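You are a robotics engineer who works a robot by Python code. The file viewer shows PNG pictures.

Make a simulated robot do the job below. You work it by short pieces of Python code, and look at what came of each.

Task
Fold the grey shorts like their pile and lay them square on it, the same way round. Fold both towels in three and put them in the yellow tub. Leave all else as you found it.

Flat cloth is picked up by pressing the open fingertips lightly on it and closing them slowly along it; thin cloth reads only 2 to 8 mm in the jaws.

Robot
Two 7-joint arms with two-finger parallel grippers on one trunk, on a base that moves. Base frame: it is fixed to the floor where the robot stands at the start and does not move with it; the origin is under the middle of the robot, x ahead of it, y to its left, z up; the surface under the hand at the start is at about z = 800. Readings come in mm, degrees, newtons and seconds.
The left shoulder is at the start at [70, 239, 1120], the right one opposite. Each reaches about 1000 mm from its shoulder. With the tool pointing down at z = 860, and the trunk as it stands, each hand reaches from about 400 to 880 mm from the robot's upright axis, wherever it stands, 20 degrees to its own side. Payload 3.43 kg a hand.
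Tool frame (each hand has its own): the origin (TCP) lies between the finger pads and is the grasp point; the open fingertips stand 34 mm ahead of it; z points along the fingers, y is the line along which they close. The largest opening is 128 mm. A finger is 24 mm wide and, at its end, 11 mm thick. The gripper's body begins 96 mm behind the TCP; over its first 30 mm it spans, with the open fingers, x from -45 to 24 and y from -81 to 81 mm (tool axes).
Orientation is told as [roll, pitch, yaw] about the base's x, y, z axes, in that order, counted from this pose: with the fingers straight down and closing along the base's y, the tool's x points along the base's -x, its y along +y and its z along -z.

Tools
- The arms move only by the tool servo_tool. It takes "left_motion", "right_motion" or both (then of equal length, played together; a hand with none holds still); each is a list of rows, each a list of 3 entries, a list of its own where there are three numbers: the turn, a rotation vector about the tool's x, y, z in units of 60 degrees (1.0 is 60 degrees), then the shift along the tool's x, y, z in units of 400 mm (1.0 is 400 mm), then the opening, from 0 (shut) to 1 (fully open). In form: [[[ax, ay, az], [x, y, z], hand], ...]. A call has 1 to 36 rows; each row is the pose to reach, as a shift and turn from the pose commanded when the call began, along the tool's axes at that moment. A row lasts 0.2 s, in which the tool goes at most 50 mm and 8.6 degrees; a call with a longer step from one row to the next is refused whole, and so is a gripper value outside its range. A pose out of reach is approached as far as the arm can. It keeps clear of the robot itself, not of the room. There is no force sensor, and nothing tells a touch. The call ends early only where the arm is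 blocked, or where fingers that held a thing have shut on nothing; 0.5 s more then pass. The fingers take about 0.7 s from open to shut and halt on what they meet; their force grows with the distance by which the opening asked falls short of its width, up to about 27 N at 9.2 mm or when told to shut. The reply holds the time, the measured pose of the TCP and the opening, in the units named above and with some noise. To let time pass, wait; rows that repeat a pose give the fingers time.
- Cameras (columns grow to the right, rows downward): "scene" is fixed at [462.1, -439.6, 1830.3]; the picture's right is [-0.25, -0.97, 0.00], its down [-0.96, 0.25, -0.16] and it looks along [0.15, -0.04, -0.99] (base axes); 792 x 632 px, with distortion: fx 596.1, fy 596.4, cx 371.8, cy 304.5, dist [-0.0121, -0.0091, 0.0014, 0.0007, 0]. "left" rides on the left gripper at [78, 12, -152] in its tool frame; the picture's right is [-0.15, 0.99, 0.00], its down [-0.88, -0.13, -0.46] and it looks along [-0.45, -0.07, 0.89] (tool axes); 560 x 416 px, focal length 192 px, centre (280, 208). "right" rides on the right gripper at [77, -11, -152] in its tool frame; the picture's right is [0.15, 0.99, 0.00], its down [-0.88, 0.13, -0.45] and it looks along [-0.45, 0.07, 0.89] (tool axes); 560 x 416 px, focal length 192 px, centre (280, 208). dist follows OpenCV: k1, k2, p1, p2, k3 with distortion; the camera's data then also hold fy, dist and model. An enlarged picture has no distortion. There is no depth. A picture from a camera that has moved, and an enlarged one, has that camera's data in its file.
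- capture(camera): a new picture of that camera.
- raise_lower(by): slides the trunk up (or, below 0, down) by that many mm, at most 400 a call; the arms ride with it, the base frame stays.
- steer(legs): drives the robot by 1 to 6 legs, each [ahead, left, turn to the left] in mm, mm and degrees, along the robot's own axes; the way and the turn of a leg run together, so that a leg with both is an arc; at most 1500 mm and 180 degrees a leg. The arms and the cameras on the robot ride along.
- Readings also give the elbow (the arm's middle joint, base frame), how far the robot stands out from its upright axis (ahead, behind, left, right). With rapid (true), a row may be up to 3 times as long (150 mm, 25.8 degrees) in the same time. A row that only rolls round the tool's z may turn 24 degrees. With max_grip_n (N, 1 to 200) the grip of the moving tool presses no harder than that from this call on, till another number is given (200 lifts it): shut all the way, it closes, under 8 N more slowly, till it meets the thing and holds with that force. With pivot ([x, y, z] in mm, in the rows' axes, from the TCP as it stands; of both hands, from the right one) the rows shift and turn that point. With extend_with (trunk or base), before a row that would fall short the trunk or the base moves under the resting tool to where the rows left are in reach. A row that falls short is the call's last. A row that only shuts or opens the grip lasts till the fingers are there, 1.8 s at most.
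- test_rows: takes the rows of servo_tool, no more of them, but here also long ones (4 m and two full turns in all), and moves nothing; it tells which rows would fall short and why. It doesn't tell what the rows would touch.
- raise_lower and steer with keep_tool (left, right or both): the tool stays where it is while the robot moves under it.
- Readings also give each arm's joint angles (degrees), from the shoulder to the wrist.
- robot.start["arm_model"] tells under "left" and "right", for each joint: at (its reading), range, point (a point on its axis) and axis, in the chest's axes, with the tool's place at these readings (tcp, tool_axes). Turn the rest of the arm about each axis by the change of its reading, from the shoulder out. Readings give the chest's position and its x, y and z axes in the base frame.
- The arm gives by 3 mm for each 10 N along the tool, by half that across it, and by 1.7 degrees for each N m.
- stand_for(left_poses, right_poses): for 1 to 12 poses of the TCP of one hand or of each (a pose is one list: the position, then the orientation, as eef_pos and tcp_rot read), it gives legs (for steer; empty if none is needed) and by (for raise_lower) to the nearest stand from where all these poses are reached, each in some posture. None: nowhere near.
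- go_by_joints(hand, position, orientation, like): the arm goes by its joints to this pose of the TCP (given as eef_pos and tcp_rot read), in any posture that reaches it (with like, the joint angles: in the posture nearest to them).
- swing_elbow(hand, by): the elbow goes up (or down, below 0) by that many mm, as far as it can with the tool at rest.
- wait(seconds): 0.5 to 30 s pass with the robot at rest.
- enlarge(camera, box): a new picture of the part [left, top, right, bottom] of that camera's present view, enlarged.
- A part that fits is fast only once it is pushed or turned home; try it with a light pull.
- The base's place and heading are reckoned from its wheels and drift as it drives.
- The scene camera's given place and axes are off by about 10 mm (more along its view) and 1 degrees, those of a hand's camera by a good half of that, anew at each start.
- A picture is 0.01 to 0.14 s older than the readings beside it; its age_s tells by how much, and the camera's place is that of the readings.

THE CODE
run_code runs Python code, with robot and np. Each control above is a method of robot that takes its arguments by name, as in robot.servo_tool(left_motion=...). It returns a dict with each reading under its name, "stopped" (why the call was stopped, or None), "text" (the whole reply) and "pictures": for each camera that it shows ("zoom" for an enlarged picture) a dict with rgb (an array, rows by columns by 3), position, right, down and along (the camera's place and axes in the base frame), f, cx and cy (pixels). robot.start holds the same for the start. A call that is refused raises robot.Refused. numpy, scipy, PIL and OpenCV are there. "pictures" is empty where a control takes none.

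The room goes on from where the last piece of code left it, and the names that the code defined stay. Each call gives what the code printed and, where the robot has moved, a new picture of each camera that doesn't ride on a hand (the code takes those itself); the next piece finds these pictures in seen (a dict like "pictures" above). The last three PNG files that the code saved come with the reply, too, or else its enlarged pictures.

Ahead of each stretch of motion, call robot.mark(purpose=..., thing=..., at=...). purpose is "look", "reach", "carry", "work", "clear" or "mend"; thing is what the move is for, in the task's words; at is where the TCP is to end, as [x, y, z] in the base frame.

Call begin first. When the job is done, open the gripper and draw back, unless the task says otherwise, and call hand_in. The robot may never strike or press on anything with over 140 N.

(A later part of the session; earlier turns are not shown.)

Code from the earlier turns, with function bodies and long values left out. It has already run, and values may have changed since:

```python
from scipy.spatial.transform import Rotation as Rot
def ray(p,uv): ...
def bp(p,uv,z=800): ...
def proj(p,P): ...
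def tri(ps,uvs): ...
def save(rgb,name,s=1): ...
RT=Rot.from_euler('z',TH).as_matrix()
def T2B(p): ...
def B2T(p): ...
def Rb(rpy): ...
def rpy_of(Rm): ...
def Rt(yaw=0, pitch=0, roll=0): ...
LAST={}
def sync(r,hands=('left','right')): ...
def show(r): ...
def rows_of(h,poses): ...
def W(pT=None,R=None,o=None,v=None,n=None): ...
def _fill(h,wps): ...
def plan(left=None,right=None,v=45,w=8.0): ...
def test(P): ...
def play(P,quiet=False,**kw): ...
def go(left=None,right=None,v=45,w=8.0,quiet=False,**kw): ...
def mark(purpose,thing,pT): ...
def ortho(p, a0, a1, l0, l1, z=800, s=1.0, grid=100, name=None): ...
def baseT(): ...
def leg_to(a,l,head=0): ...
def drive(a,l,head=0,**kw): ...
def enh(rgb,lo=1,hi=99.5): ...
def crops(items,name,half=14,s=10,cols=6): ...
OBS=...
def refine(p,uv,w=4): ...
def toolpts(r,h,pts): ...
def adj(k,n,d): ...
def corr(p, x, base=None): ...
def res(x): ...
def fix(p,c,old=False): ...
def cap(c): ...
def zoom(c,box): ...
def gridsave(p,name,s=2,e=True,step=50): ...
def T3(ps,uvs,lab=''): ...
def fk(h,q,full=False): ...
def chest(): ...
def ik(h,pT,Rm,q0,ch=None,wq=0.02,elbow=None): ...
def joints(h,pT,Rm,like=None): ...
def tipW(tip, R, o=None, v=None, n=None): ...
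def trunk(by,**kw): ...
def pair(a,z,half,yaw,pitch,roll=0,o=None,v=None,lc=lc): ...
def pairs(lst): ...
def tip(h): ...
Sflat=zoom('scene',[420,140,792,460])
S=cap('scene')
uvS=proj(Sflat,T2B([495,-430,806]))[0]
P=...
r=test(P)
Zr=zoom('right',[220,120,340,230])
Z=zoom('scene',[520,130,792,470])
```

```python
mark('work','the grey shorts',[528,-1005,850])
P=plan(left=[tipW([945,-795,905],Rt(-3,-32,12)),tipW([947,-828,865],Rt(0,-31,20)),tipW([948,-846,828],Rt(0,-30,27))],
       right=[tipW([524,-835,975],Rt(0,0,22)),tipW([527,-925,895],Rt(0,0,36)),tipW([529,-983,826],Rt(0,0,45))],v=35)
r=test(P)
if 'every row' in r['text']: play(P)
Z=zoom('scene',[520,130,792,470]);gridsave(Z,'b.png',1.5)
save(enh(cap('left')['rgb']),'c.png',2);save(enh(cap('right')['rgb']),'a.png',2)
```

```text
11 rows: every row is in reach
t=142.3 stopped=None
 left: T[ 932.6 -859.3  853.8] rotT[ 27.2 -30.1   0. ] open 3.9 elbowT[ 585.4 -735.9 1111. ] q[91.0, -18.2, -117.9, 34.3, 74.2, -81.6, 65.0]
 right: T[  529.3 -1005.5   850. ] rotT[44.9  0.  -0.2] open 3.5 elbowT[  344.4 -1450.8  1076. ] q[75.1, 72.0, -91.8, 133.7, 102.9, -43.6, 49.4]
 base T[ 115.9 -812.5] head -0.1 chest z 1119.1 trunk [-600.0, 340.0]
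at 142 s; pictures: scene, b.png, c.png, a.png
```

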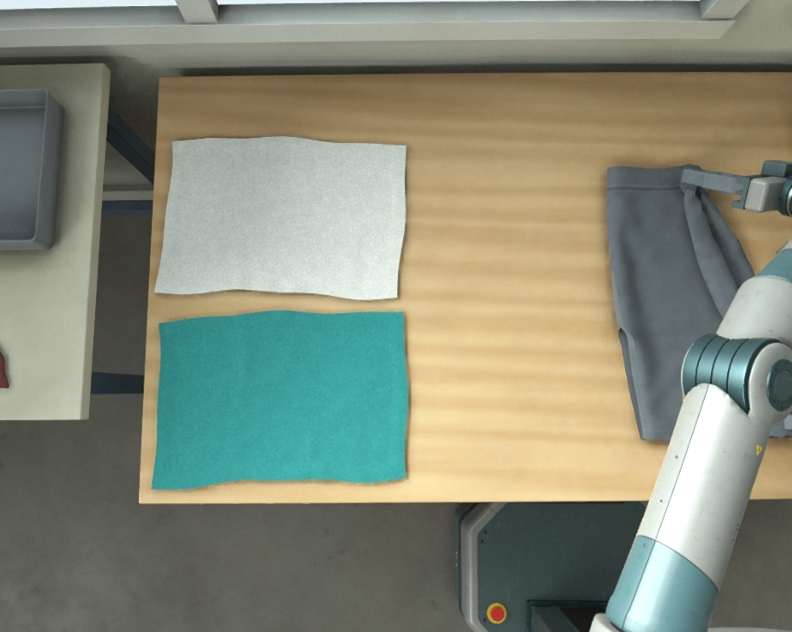

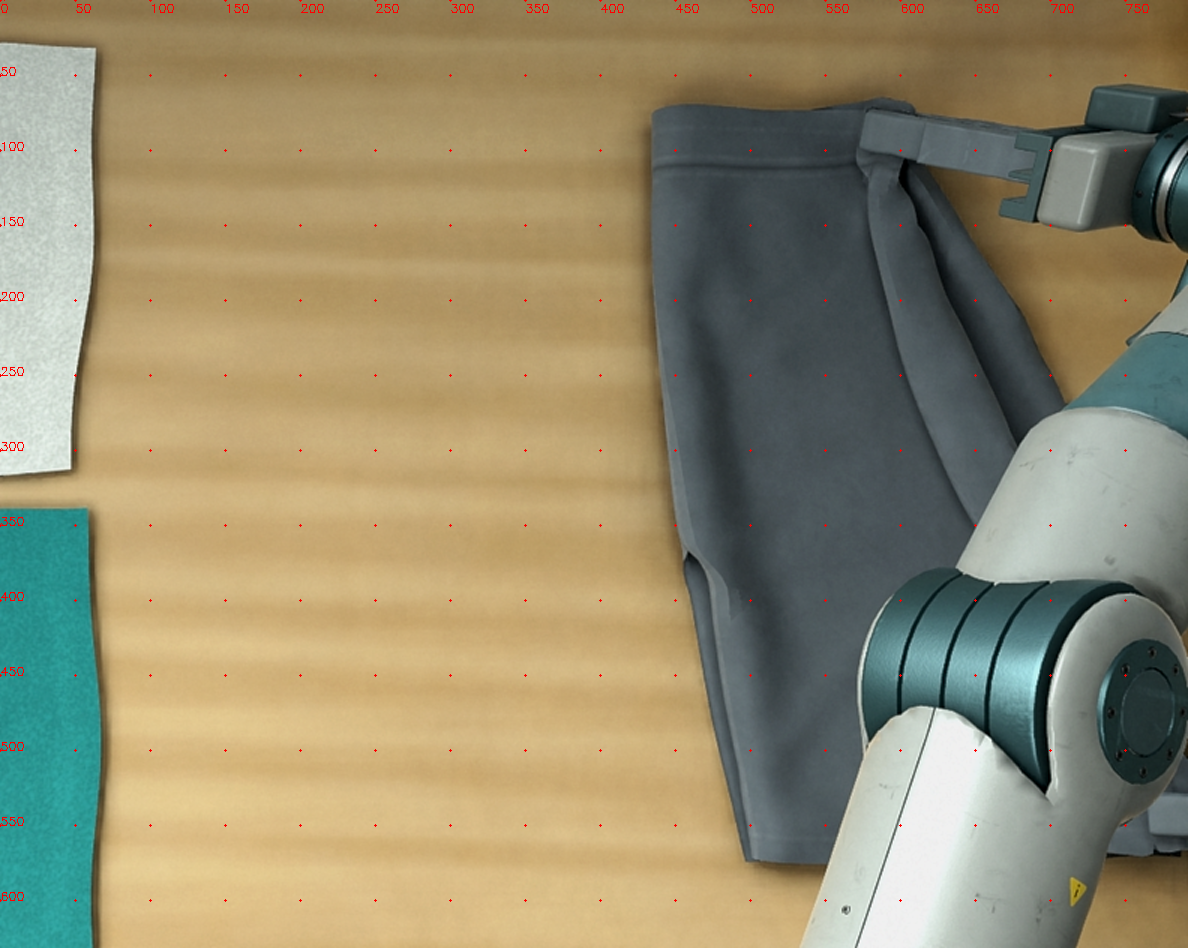

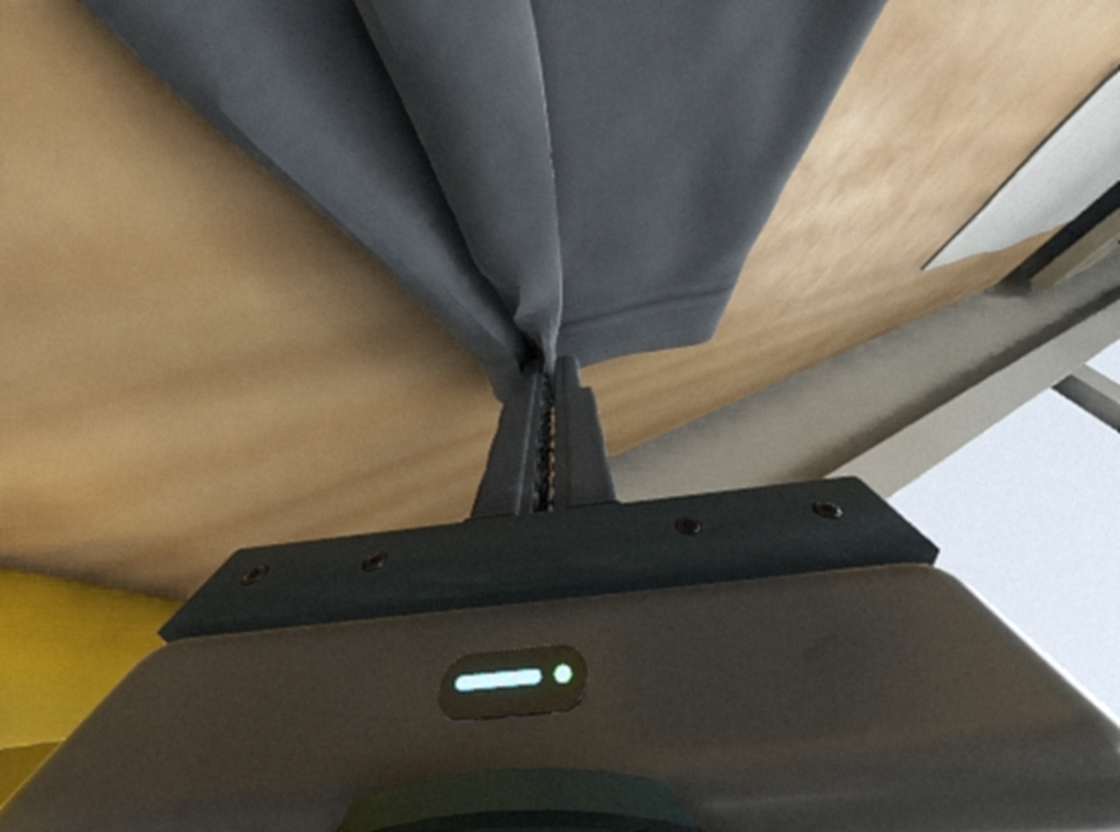

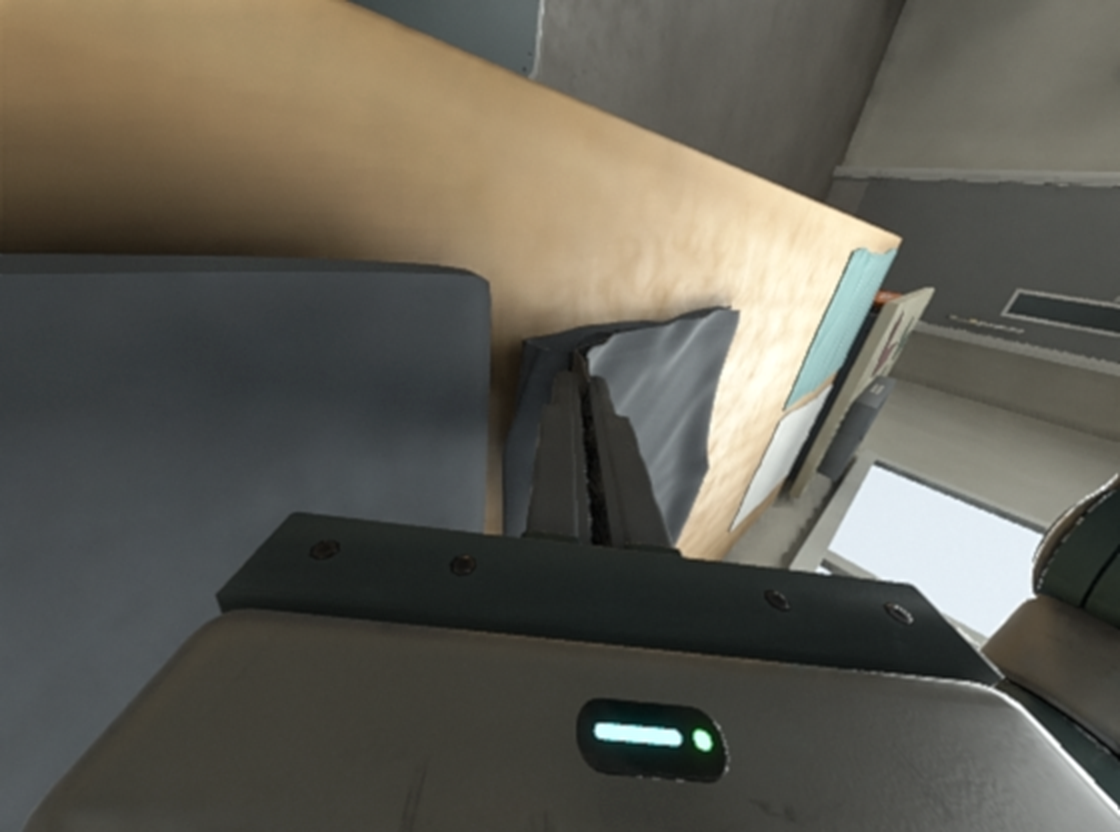

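```python
mark('clear','the grey shorts',[800,-640,1000])
go(left=[tipW([944,-850,826],Rt(0,-30,27),o=0.2)],right=[tipW([533,-986,828],Rt(0,0,45),o=0.2)],quiet=True)
P=plan(left=[tipW([935,-872,850],Rt(0,-30,27),o=0.25),tipW([900,-860,920],Rt(0,-25,18)),tipW([800,-760,980],Rt(0,-10,5),o=0.4)],
       right=[tipW([533,-1010,852],Rt(0,0,45),o=0.25),tipW([560,-1040,920],Rt(0,0,32)),tipW([650,-1040,990],Rt(0,0,12),o=0.4)],v=45)
r=test(P)
if 'every row' in r['text']: play(P)
Z=zoom('scene',[570,130,792,470]);gridsave(Z,'b.png',1.5)
save(enh(cap('left')['rgb']),'c.png',2);save(enh(cap('right')['rgb']),'a.png',2)
```

```text
7 rows: every row is in reach
t=146.6 stopped=None
 left: T[ 794.4 -760.3 1013. ] rotT[  4.9 -10.   -0.2] open 50.7 elbowT[ 587.1 -481.7 1246. ] q[108.1, 16.8, -98.3, 85.1, 96.1, -89.1, 67.3]
 right: T[  650.3 -1045.6  1023.9] rotT[11.8 -0.1  0.1] open 51.5 elbowT[  465.7 -1371.7  1193. ] q[104.4, 52.3, -86.7, 113.7, 109.1, -89.1, 63.2]
 base T[ 115.8 -812.4] head -0.1 chest z 1119.7 trunk [-600.0, 340.0]
at 147 s; pictures: scene, b.png, c.png, a.png
```

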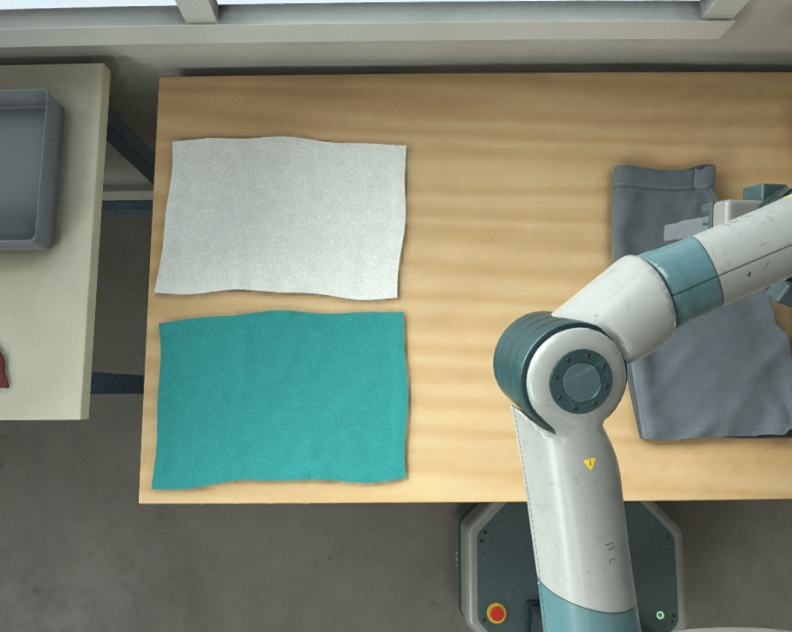

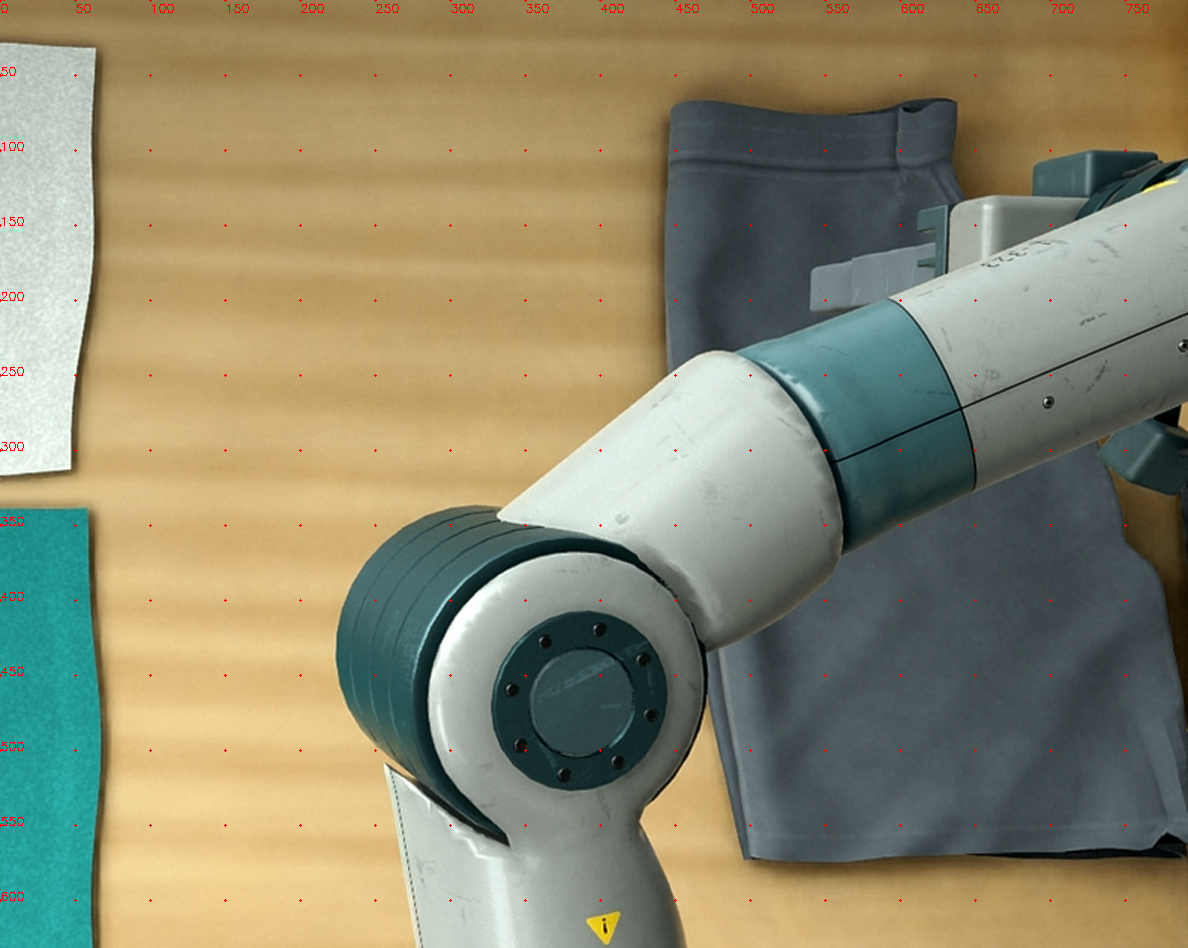

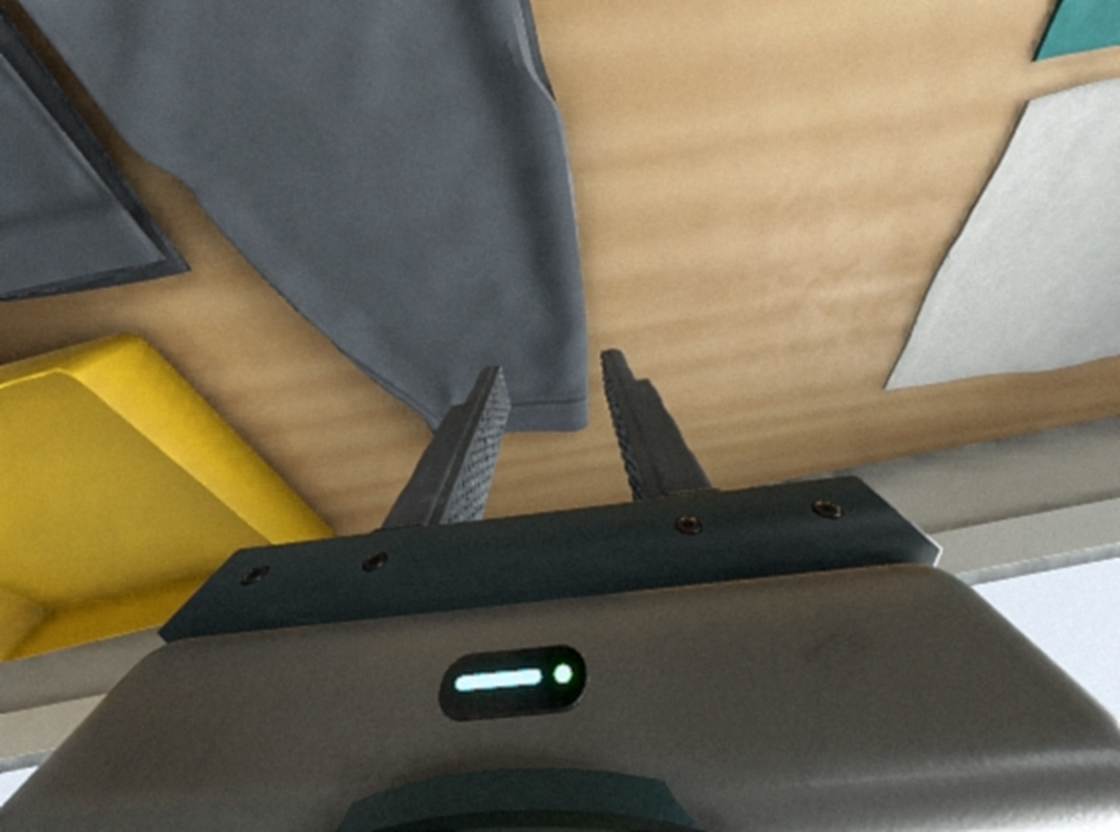

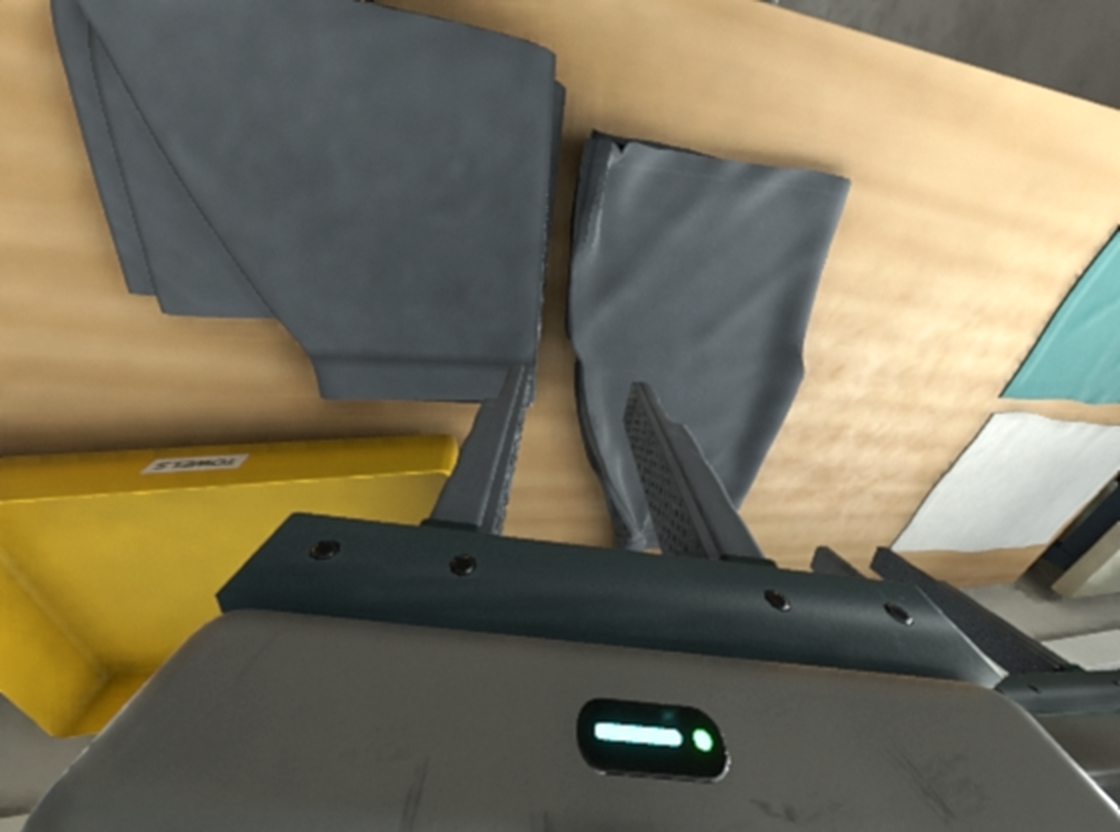

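```python
Rh=cap('right');Lh=cap('left');Sh=cap('scene')
ZRs=zoom('right',[265,55,445,290]);ZRp=zoom('right',[15,0,295,215])
o1=ortho(ZRs,470,990,-1030,-680,z=809,s=2,grid=50);o2=ortho(zoom('scene',[570,130,792,470]),470,990,-1030,-680,z=809,s=2,grid=50)
save(enh(np.hstack([o1,o2])),'a.png')
o=ortho(ZRp,440,830,-1360,-990,z=826,s=2.5,grid=50);save(enh(o),'b.png')
Z=zoom('scene',[640,140,772,245]);gridsave(Z,'c.png',1.2)
```

```text
at 147 s; pictures: a.png, b.png, c.png
```

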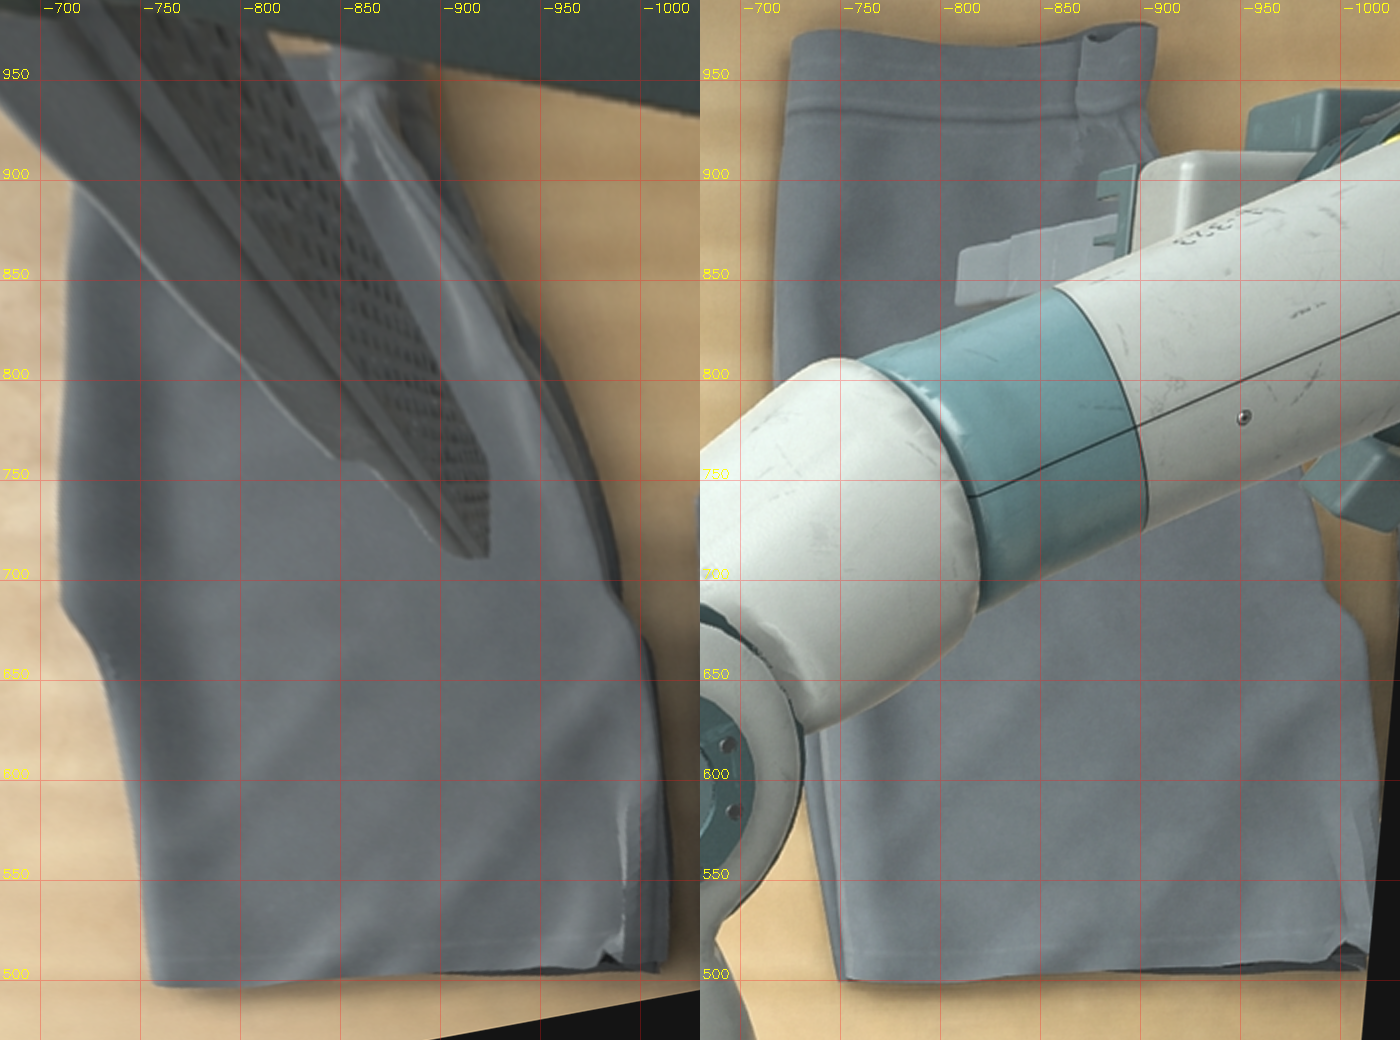

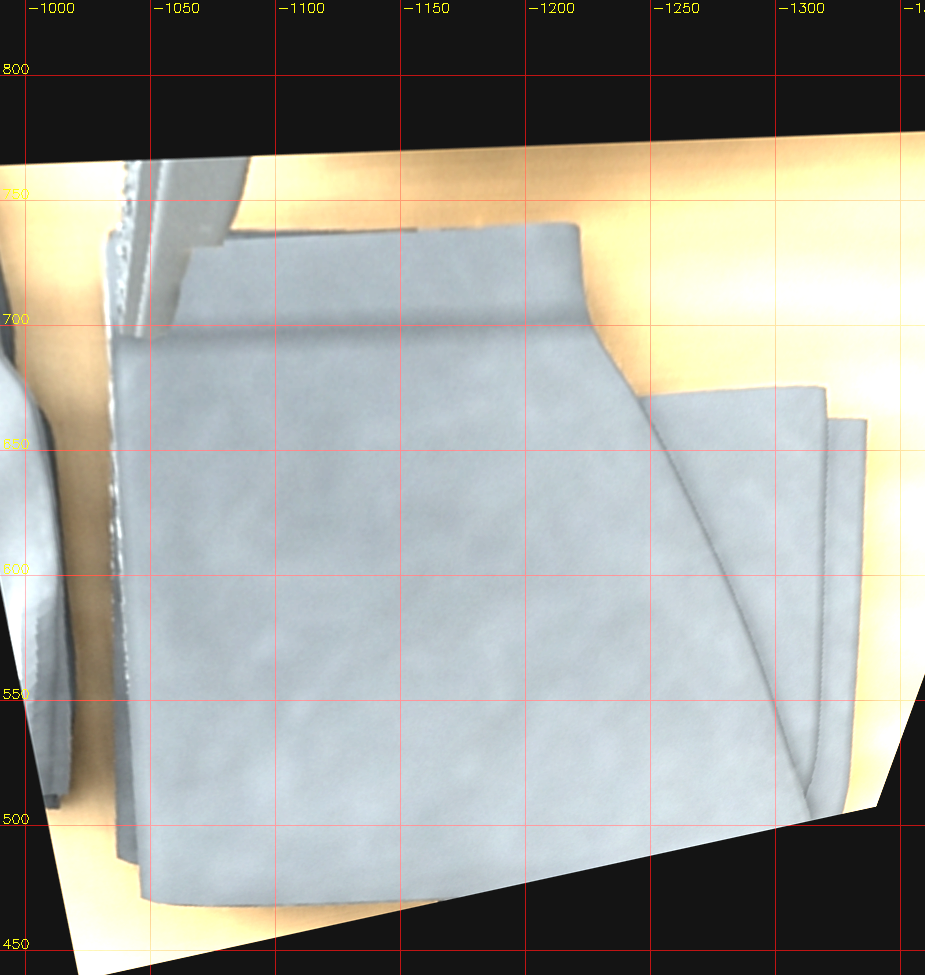

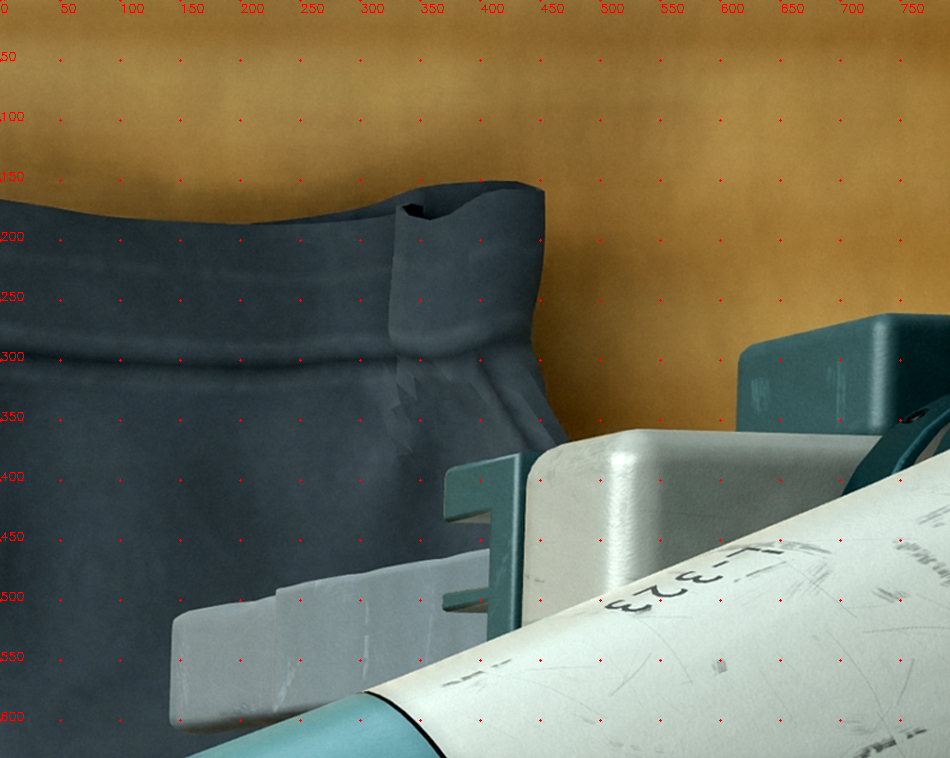

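```python
def Rl(yaw,lean=0,side=0): # yaw first, then lean about the table's l axis (negative: pointing ahead), side about a
    return RT@Rot.from_euler('xy',[side,lean],degrees=True).as_matrix()@Rb([0,0,yaw])
gl,gr=np.array([702,-738.]),np.array([696,-960.])
mark('reach','the grey shorts',[702,-738,836])
P=plan(left=[tipW([*gl,850],Rl(-91.5),o=0.6),tipW([*gl,802],Rl(-91.5),v=17)],right=[tipW([*gr,850],Rl(88.5),o=0.6),tipW([*gr,802],Rl(88.5),v=17)],w=8.5)
r=test(P)
if 'every row' in r['text']: play(P)
Zl=zoom('left',[170,90,390,260]);gridsave(Zl,'a.png',2)
Zr=zoom('right',[170,90,390,260]);gridsave(Zr,'b.png',2)
```

```text
14 rows: every row is in reach
t=150.0 stopped=None
 left: T[ 701.9 -735.   838.3] rotT[  0.2  -0.3 -91.7] open 74.9 elbowT[ 586.7 -418.9 1133. ] q[92.6, 25.5, -100.5, 102.1, 90.0, -79.9, -15.3]
 right: T[ 696.3 -957.2  839.8] rotT[-0.2  0.2 88.6] open 76.4 elbowT[  559.8 -1266.4  1106. ] q[88.1, 34.1, -94.1, 106.4, 86.6, -85.6, -16.1]
 base T[ 115.9 -812.5] head -0.1 chest z 1120.5 trunk [-600.0, 340.0]
at 150 s; pictures: scene, a.png, b.png
```

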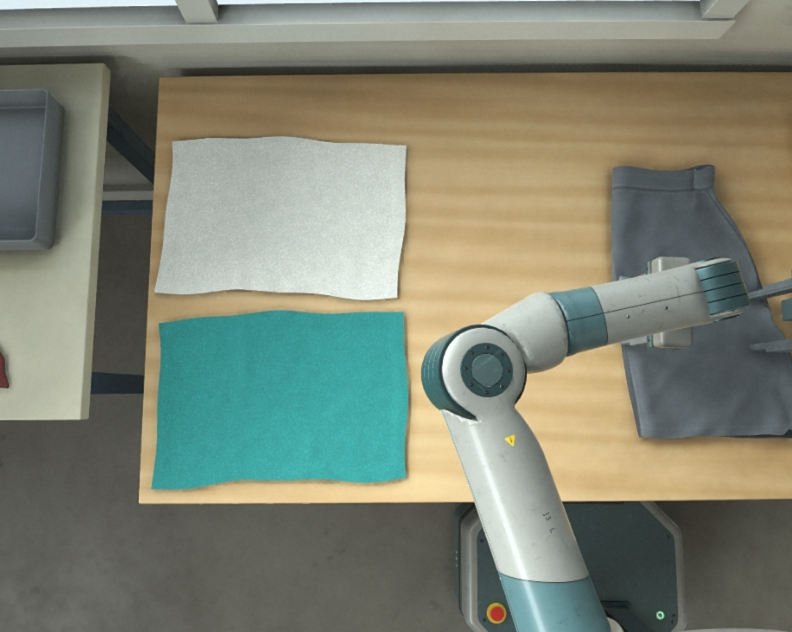

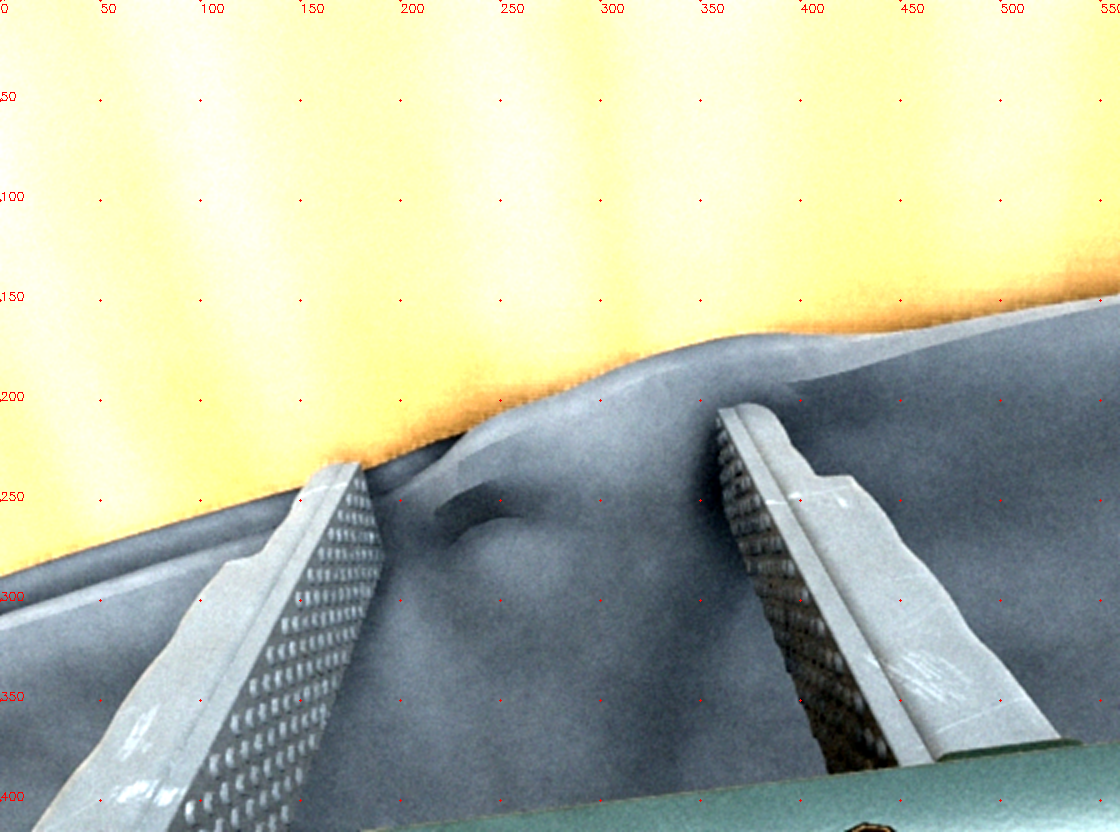

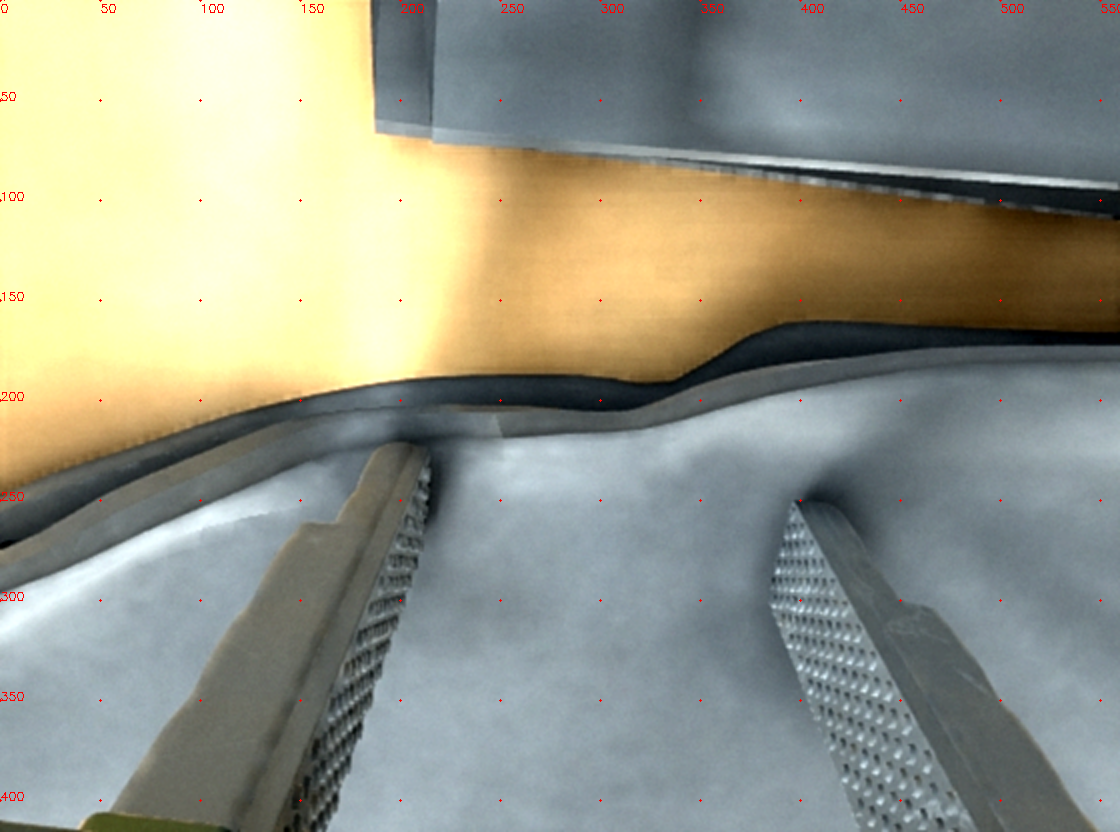

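```python
mark('work','the grey shorts',[702,-738,836])
go(left=[tipW([*gl,801],Rl(-91.5),o=0.3,n=4)],right=[tipW([*gr,801.5],Rl(88.5),o=0.3,n=4)])
Zl=zoom('left',[170,90,390,260]);gridsave(Zl,'a.png',2)
Zr=zoom('right',[170,90,390,260]);gridsave(Zr,'b.png',2)
```

```text
t=151.9 stopped=None
 left: T[ 702.4 -734.8  838.1] rotT[  0.3  -0.3 -91.6] open 38.2 elbowT[ 586.7 -418.9 1132. ] q[92.5, 25.5, -100.4, 102.0, 90.0, -80.0, -15.4]
 right: T[ 696.3 -957.   839.8] rotT[-0.4 -0.2 88.4] open 37.8 elbowT[  559.  -1267.6  1105. ] q[88.0, 34.3, -93.9, 106.5, 86.5, -85.3, -16.0]
 base T[ 115.8 -812.4] head -0.1 chest z 1120.3 trunk [-600.0, 340.0]
at 152 s; pictures: scene, a.png, b.png
```

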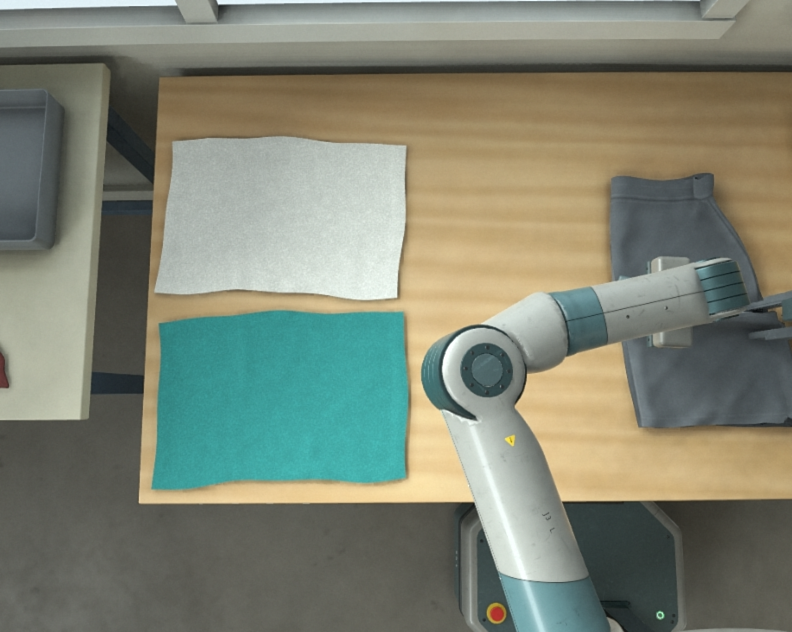

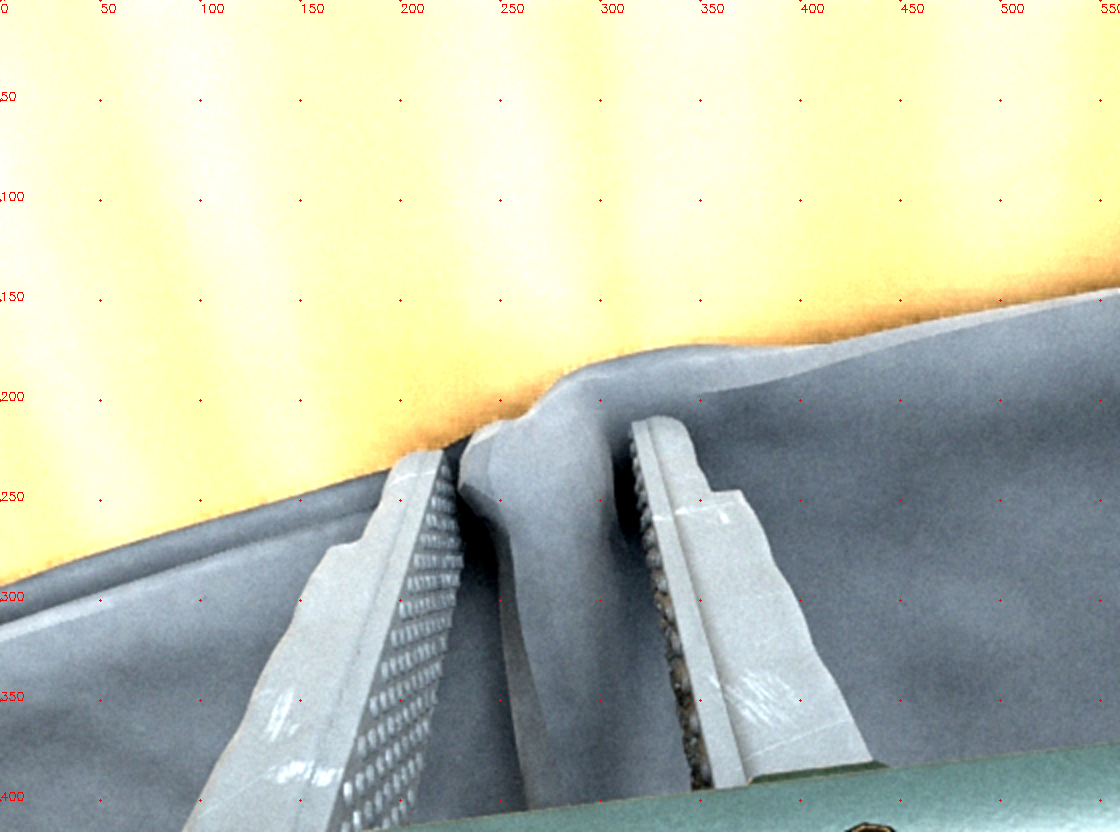

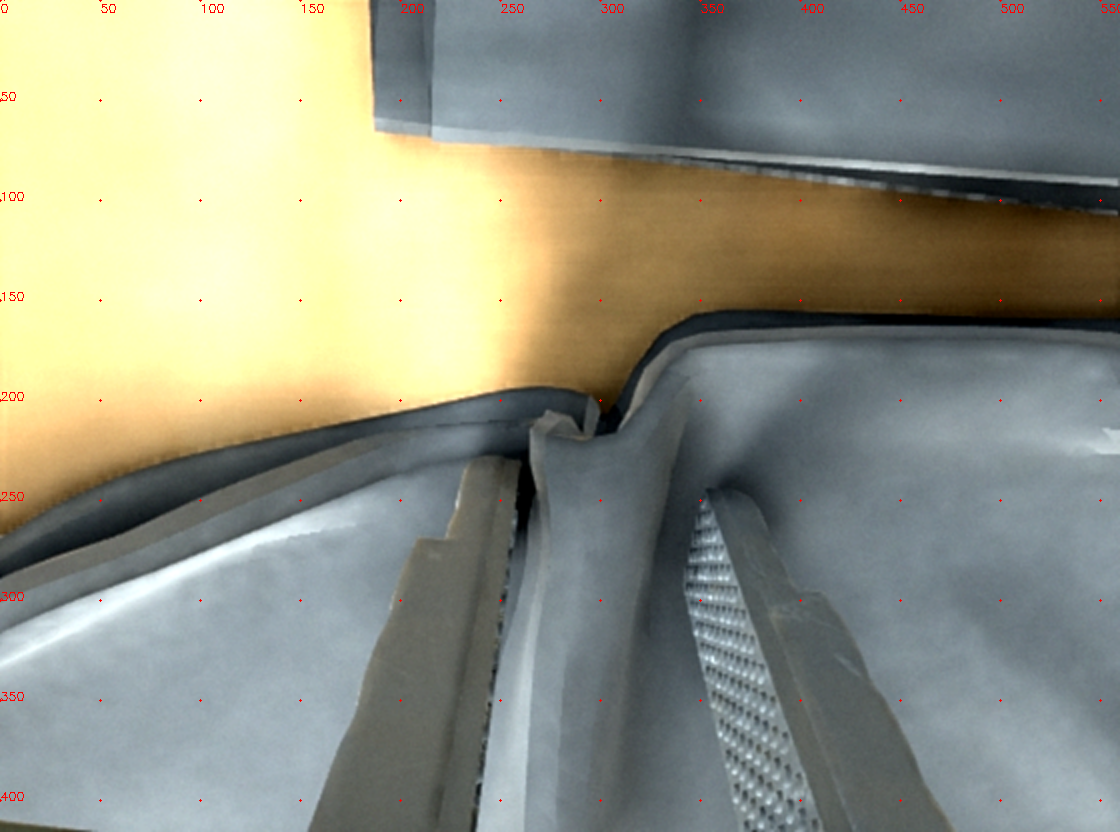

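```python
go(left=[tipW([*gl,802],Rl(-91.5),o=0.0,n=4)],right=[tipW([*gr,802.5],Rl(88.5),o=0.0,n=4)],quiet=True)
print(LAST['left_opening'],LAST['right_opening'])
if min(LAST['left_opening'],LAST['right_opening'])>7:
    mark('carry','the grey shorts',[702,-738,930])
    go(left=[tipW([*gl,895],Rl(-91.5))],right=[tipW([*gr,895],Rl(88.5))],v=25)
Zl=zoom('left',[130,50,430,275]);gridsave(Zl,'a.png',2)
Zr=zoom('right',[130,50,430,275]);gridsave(Zr,'b.png',2)
```

```text
9.4 10.5
t=156.2 stopped=None
 left: T[ 702.3 -736.2  928.5] rotT[ -0.2   0.1 -91.7] open 9.0 elbowT[ 581.6 -419.1 1186. ] q[100.1, 25.5, -96.6, 101.8, 98.4, -86.1, -16.2]
 right: T[ 696.2 -958.9  928.7] rotT[ 0.2  0.  88.7] open 10.1 elbowT[  557.1 -1268.1  1156. ] q[95.7, 34.5, -90.3, 106.5, 95.2, -91.5, -16.6]
 base T[ 115.8 -812.4] head -0.1 chest z 1119.4 trunk [-600.0, 340.0]
at 156 s; pictures: scene, a.png, b.png
```

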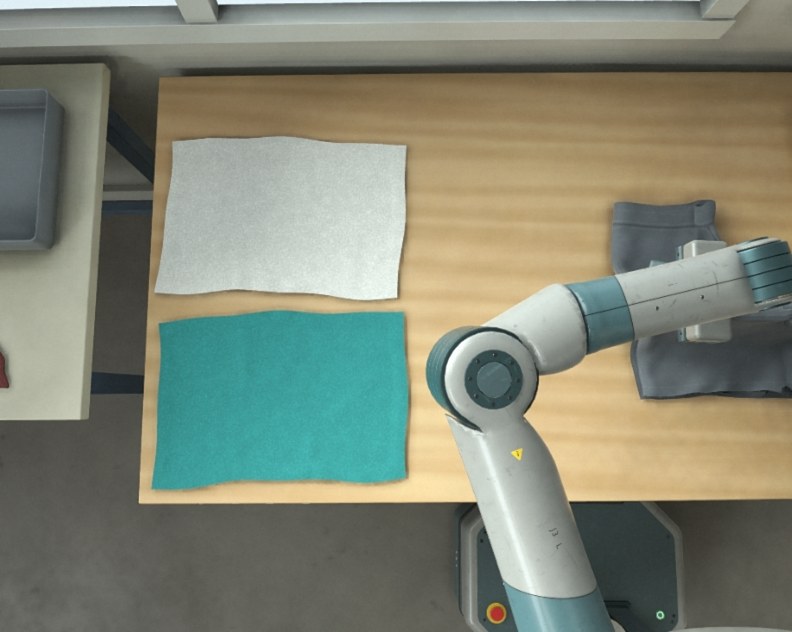

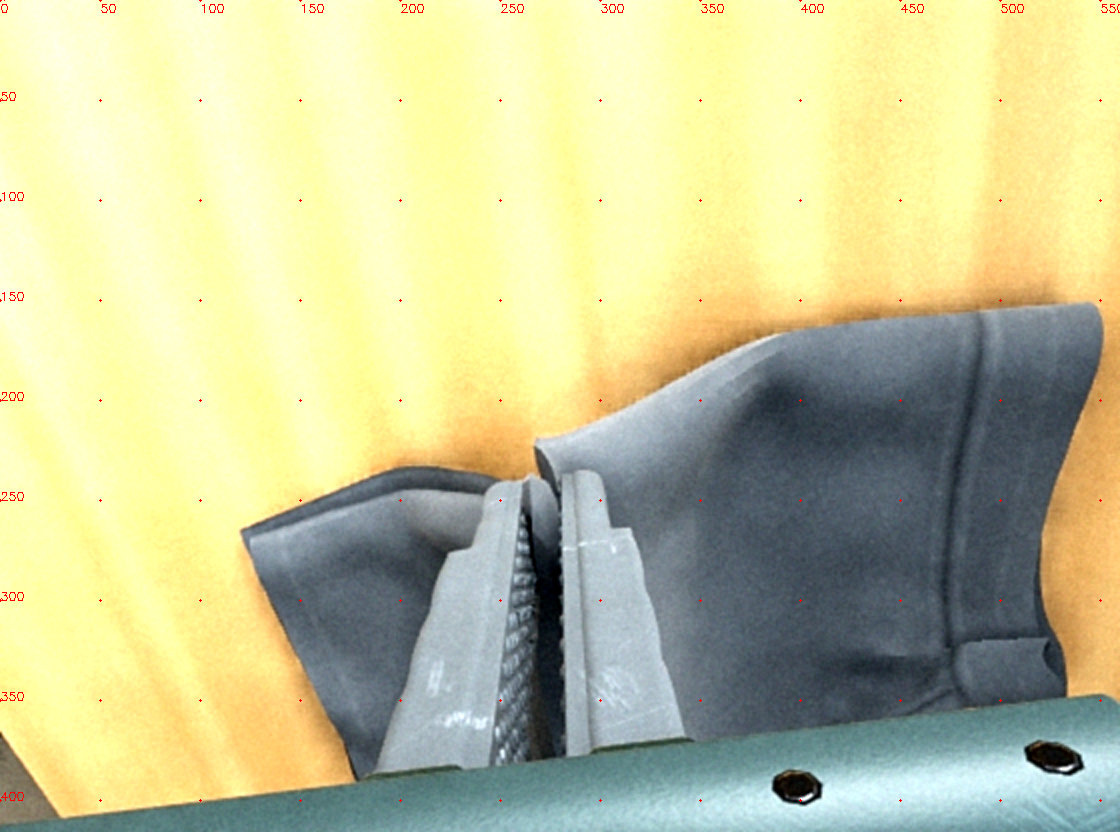

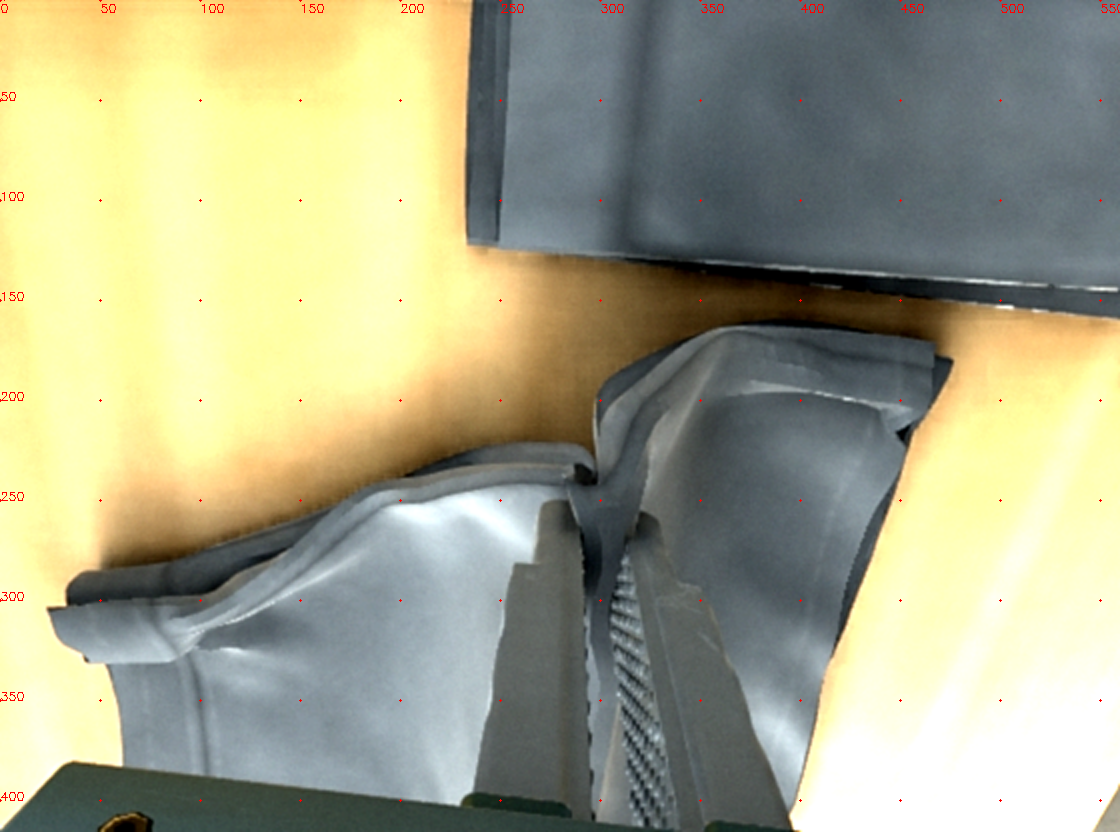

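```python
mark('carry','the grey shorts',[565,-1072,1150])
P=plan(left=[tipW([*gl,1115],Rl(-91.5))],right=[tipW([*gr,1115],Rl(88.5))],v=35)
play(P,quiet=True)
drive(-20,-1147,0)
print(tip('left'),tip('right'))
La=cap('left');Ra=cap('right')
save(enh(La['rgb']),'a.png',2);save(enh(Ra['rgb']),'b.png',2)
```

```text
t=161.0 stopped=None
 left: T[  564.7 -1068.9  1149.3] rotT[  0.1   0.  -91.8] open 9.0 elbowT[ 417.2 -772.3 1302. ] q[116.1, 22.4, -87.5, 88.7, 114.0, -102.4, -22.2]
 right: T[  557.9 -1291.4  1149.2] rotT[ 0.1  0.  88.5] open 10.1 elbowT[  389.9 -1573.4  1301. ] q[117.9, 30.5, -89.9, 93.2, 115.1, -102.5, -23.2]
 base T[  -21.8 -1143.8] head -0.1 chest z 1120.4 trunk [-601.0, 339.0]
[  564.7 -1068.9  1115.3] [  557.9 -1291.4  1115.2]
at 161 s; pictures: scene, a.png, b.png
```

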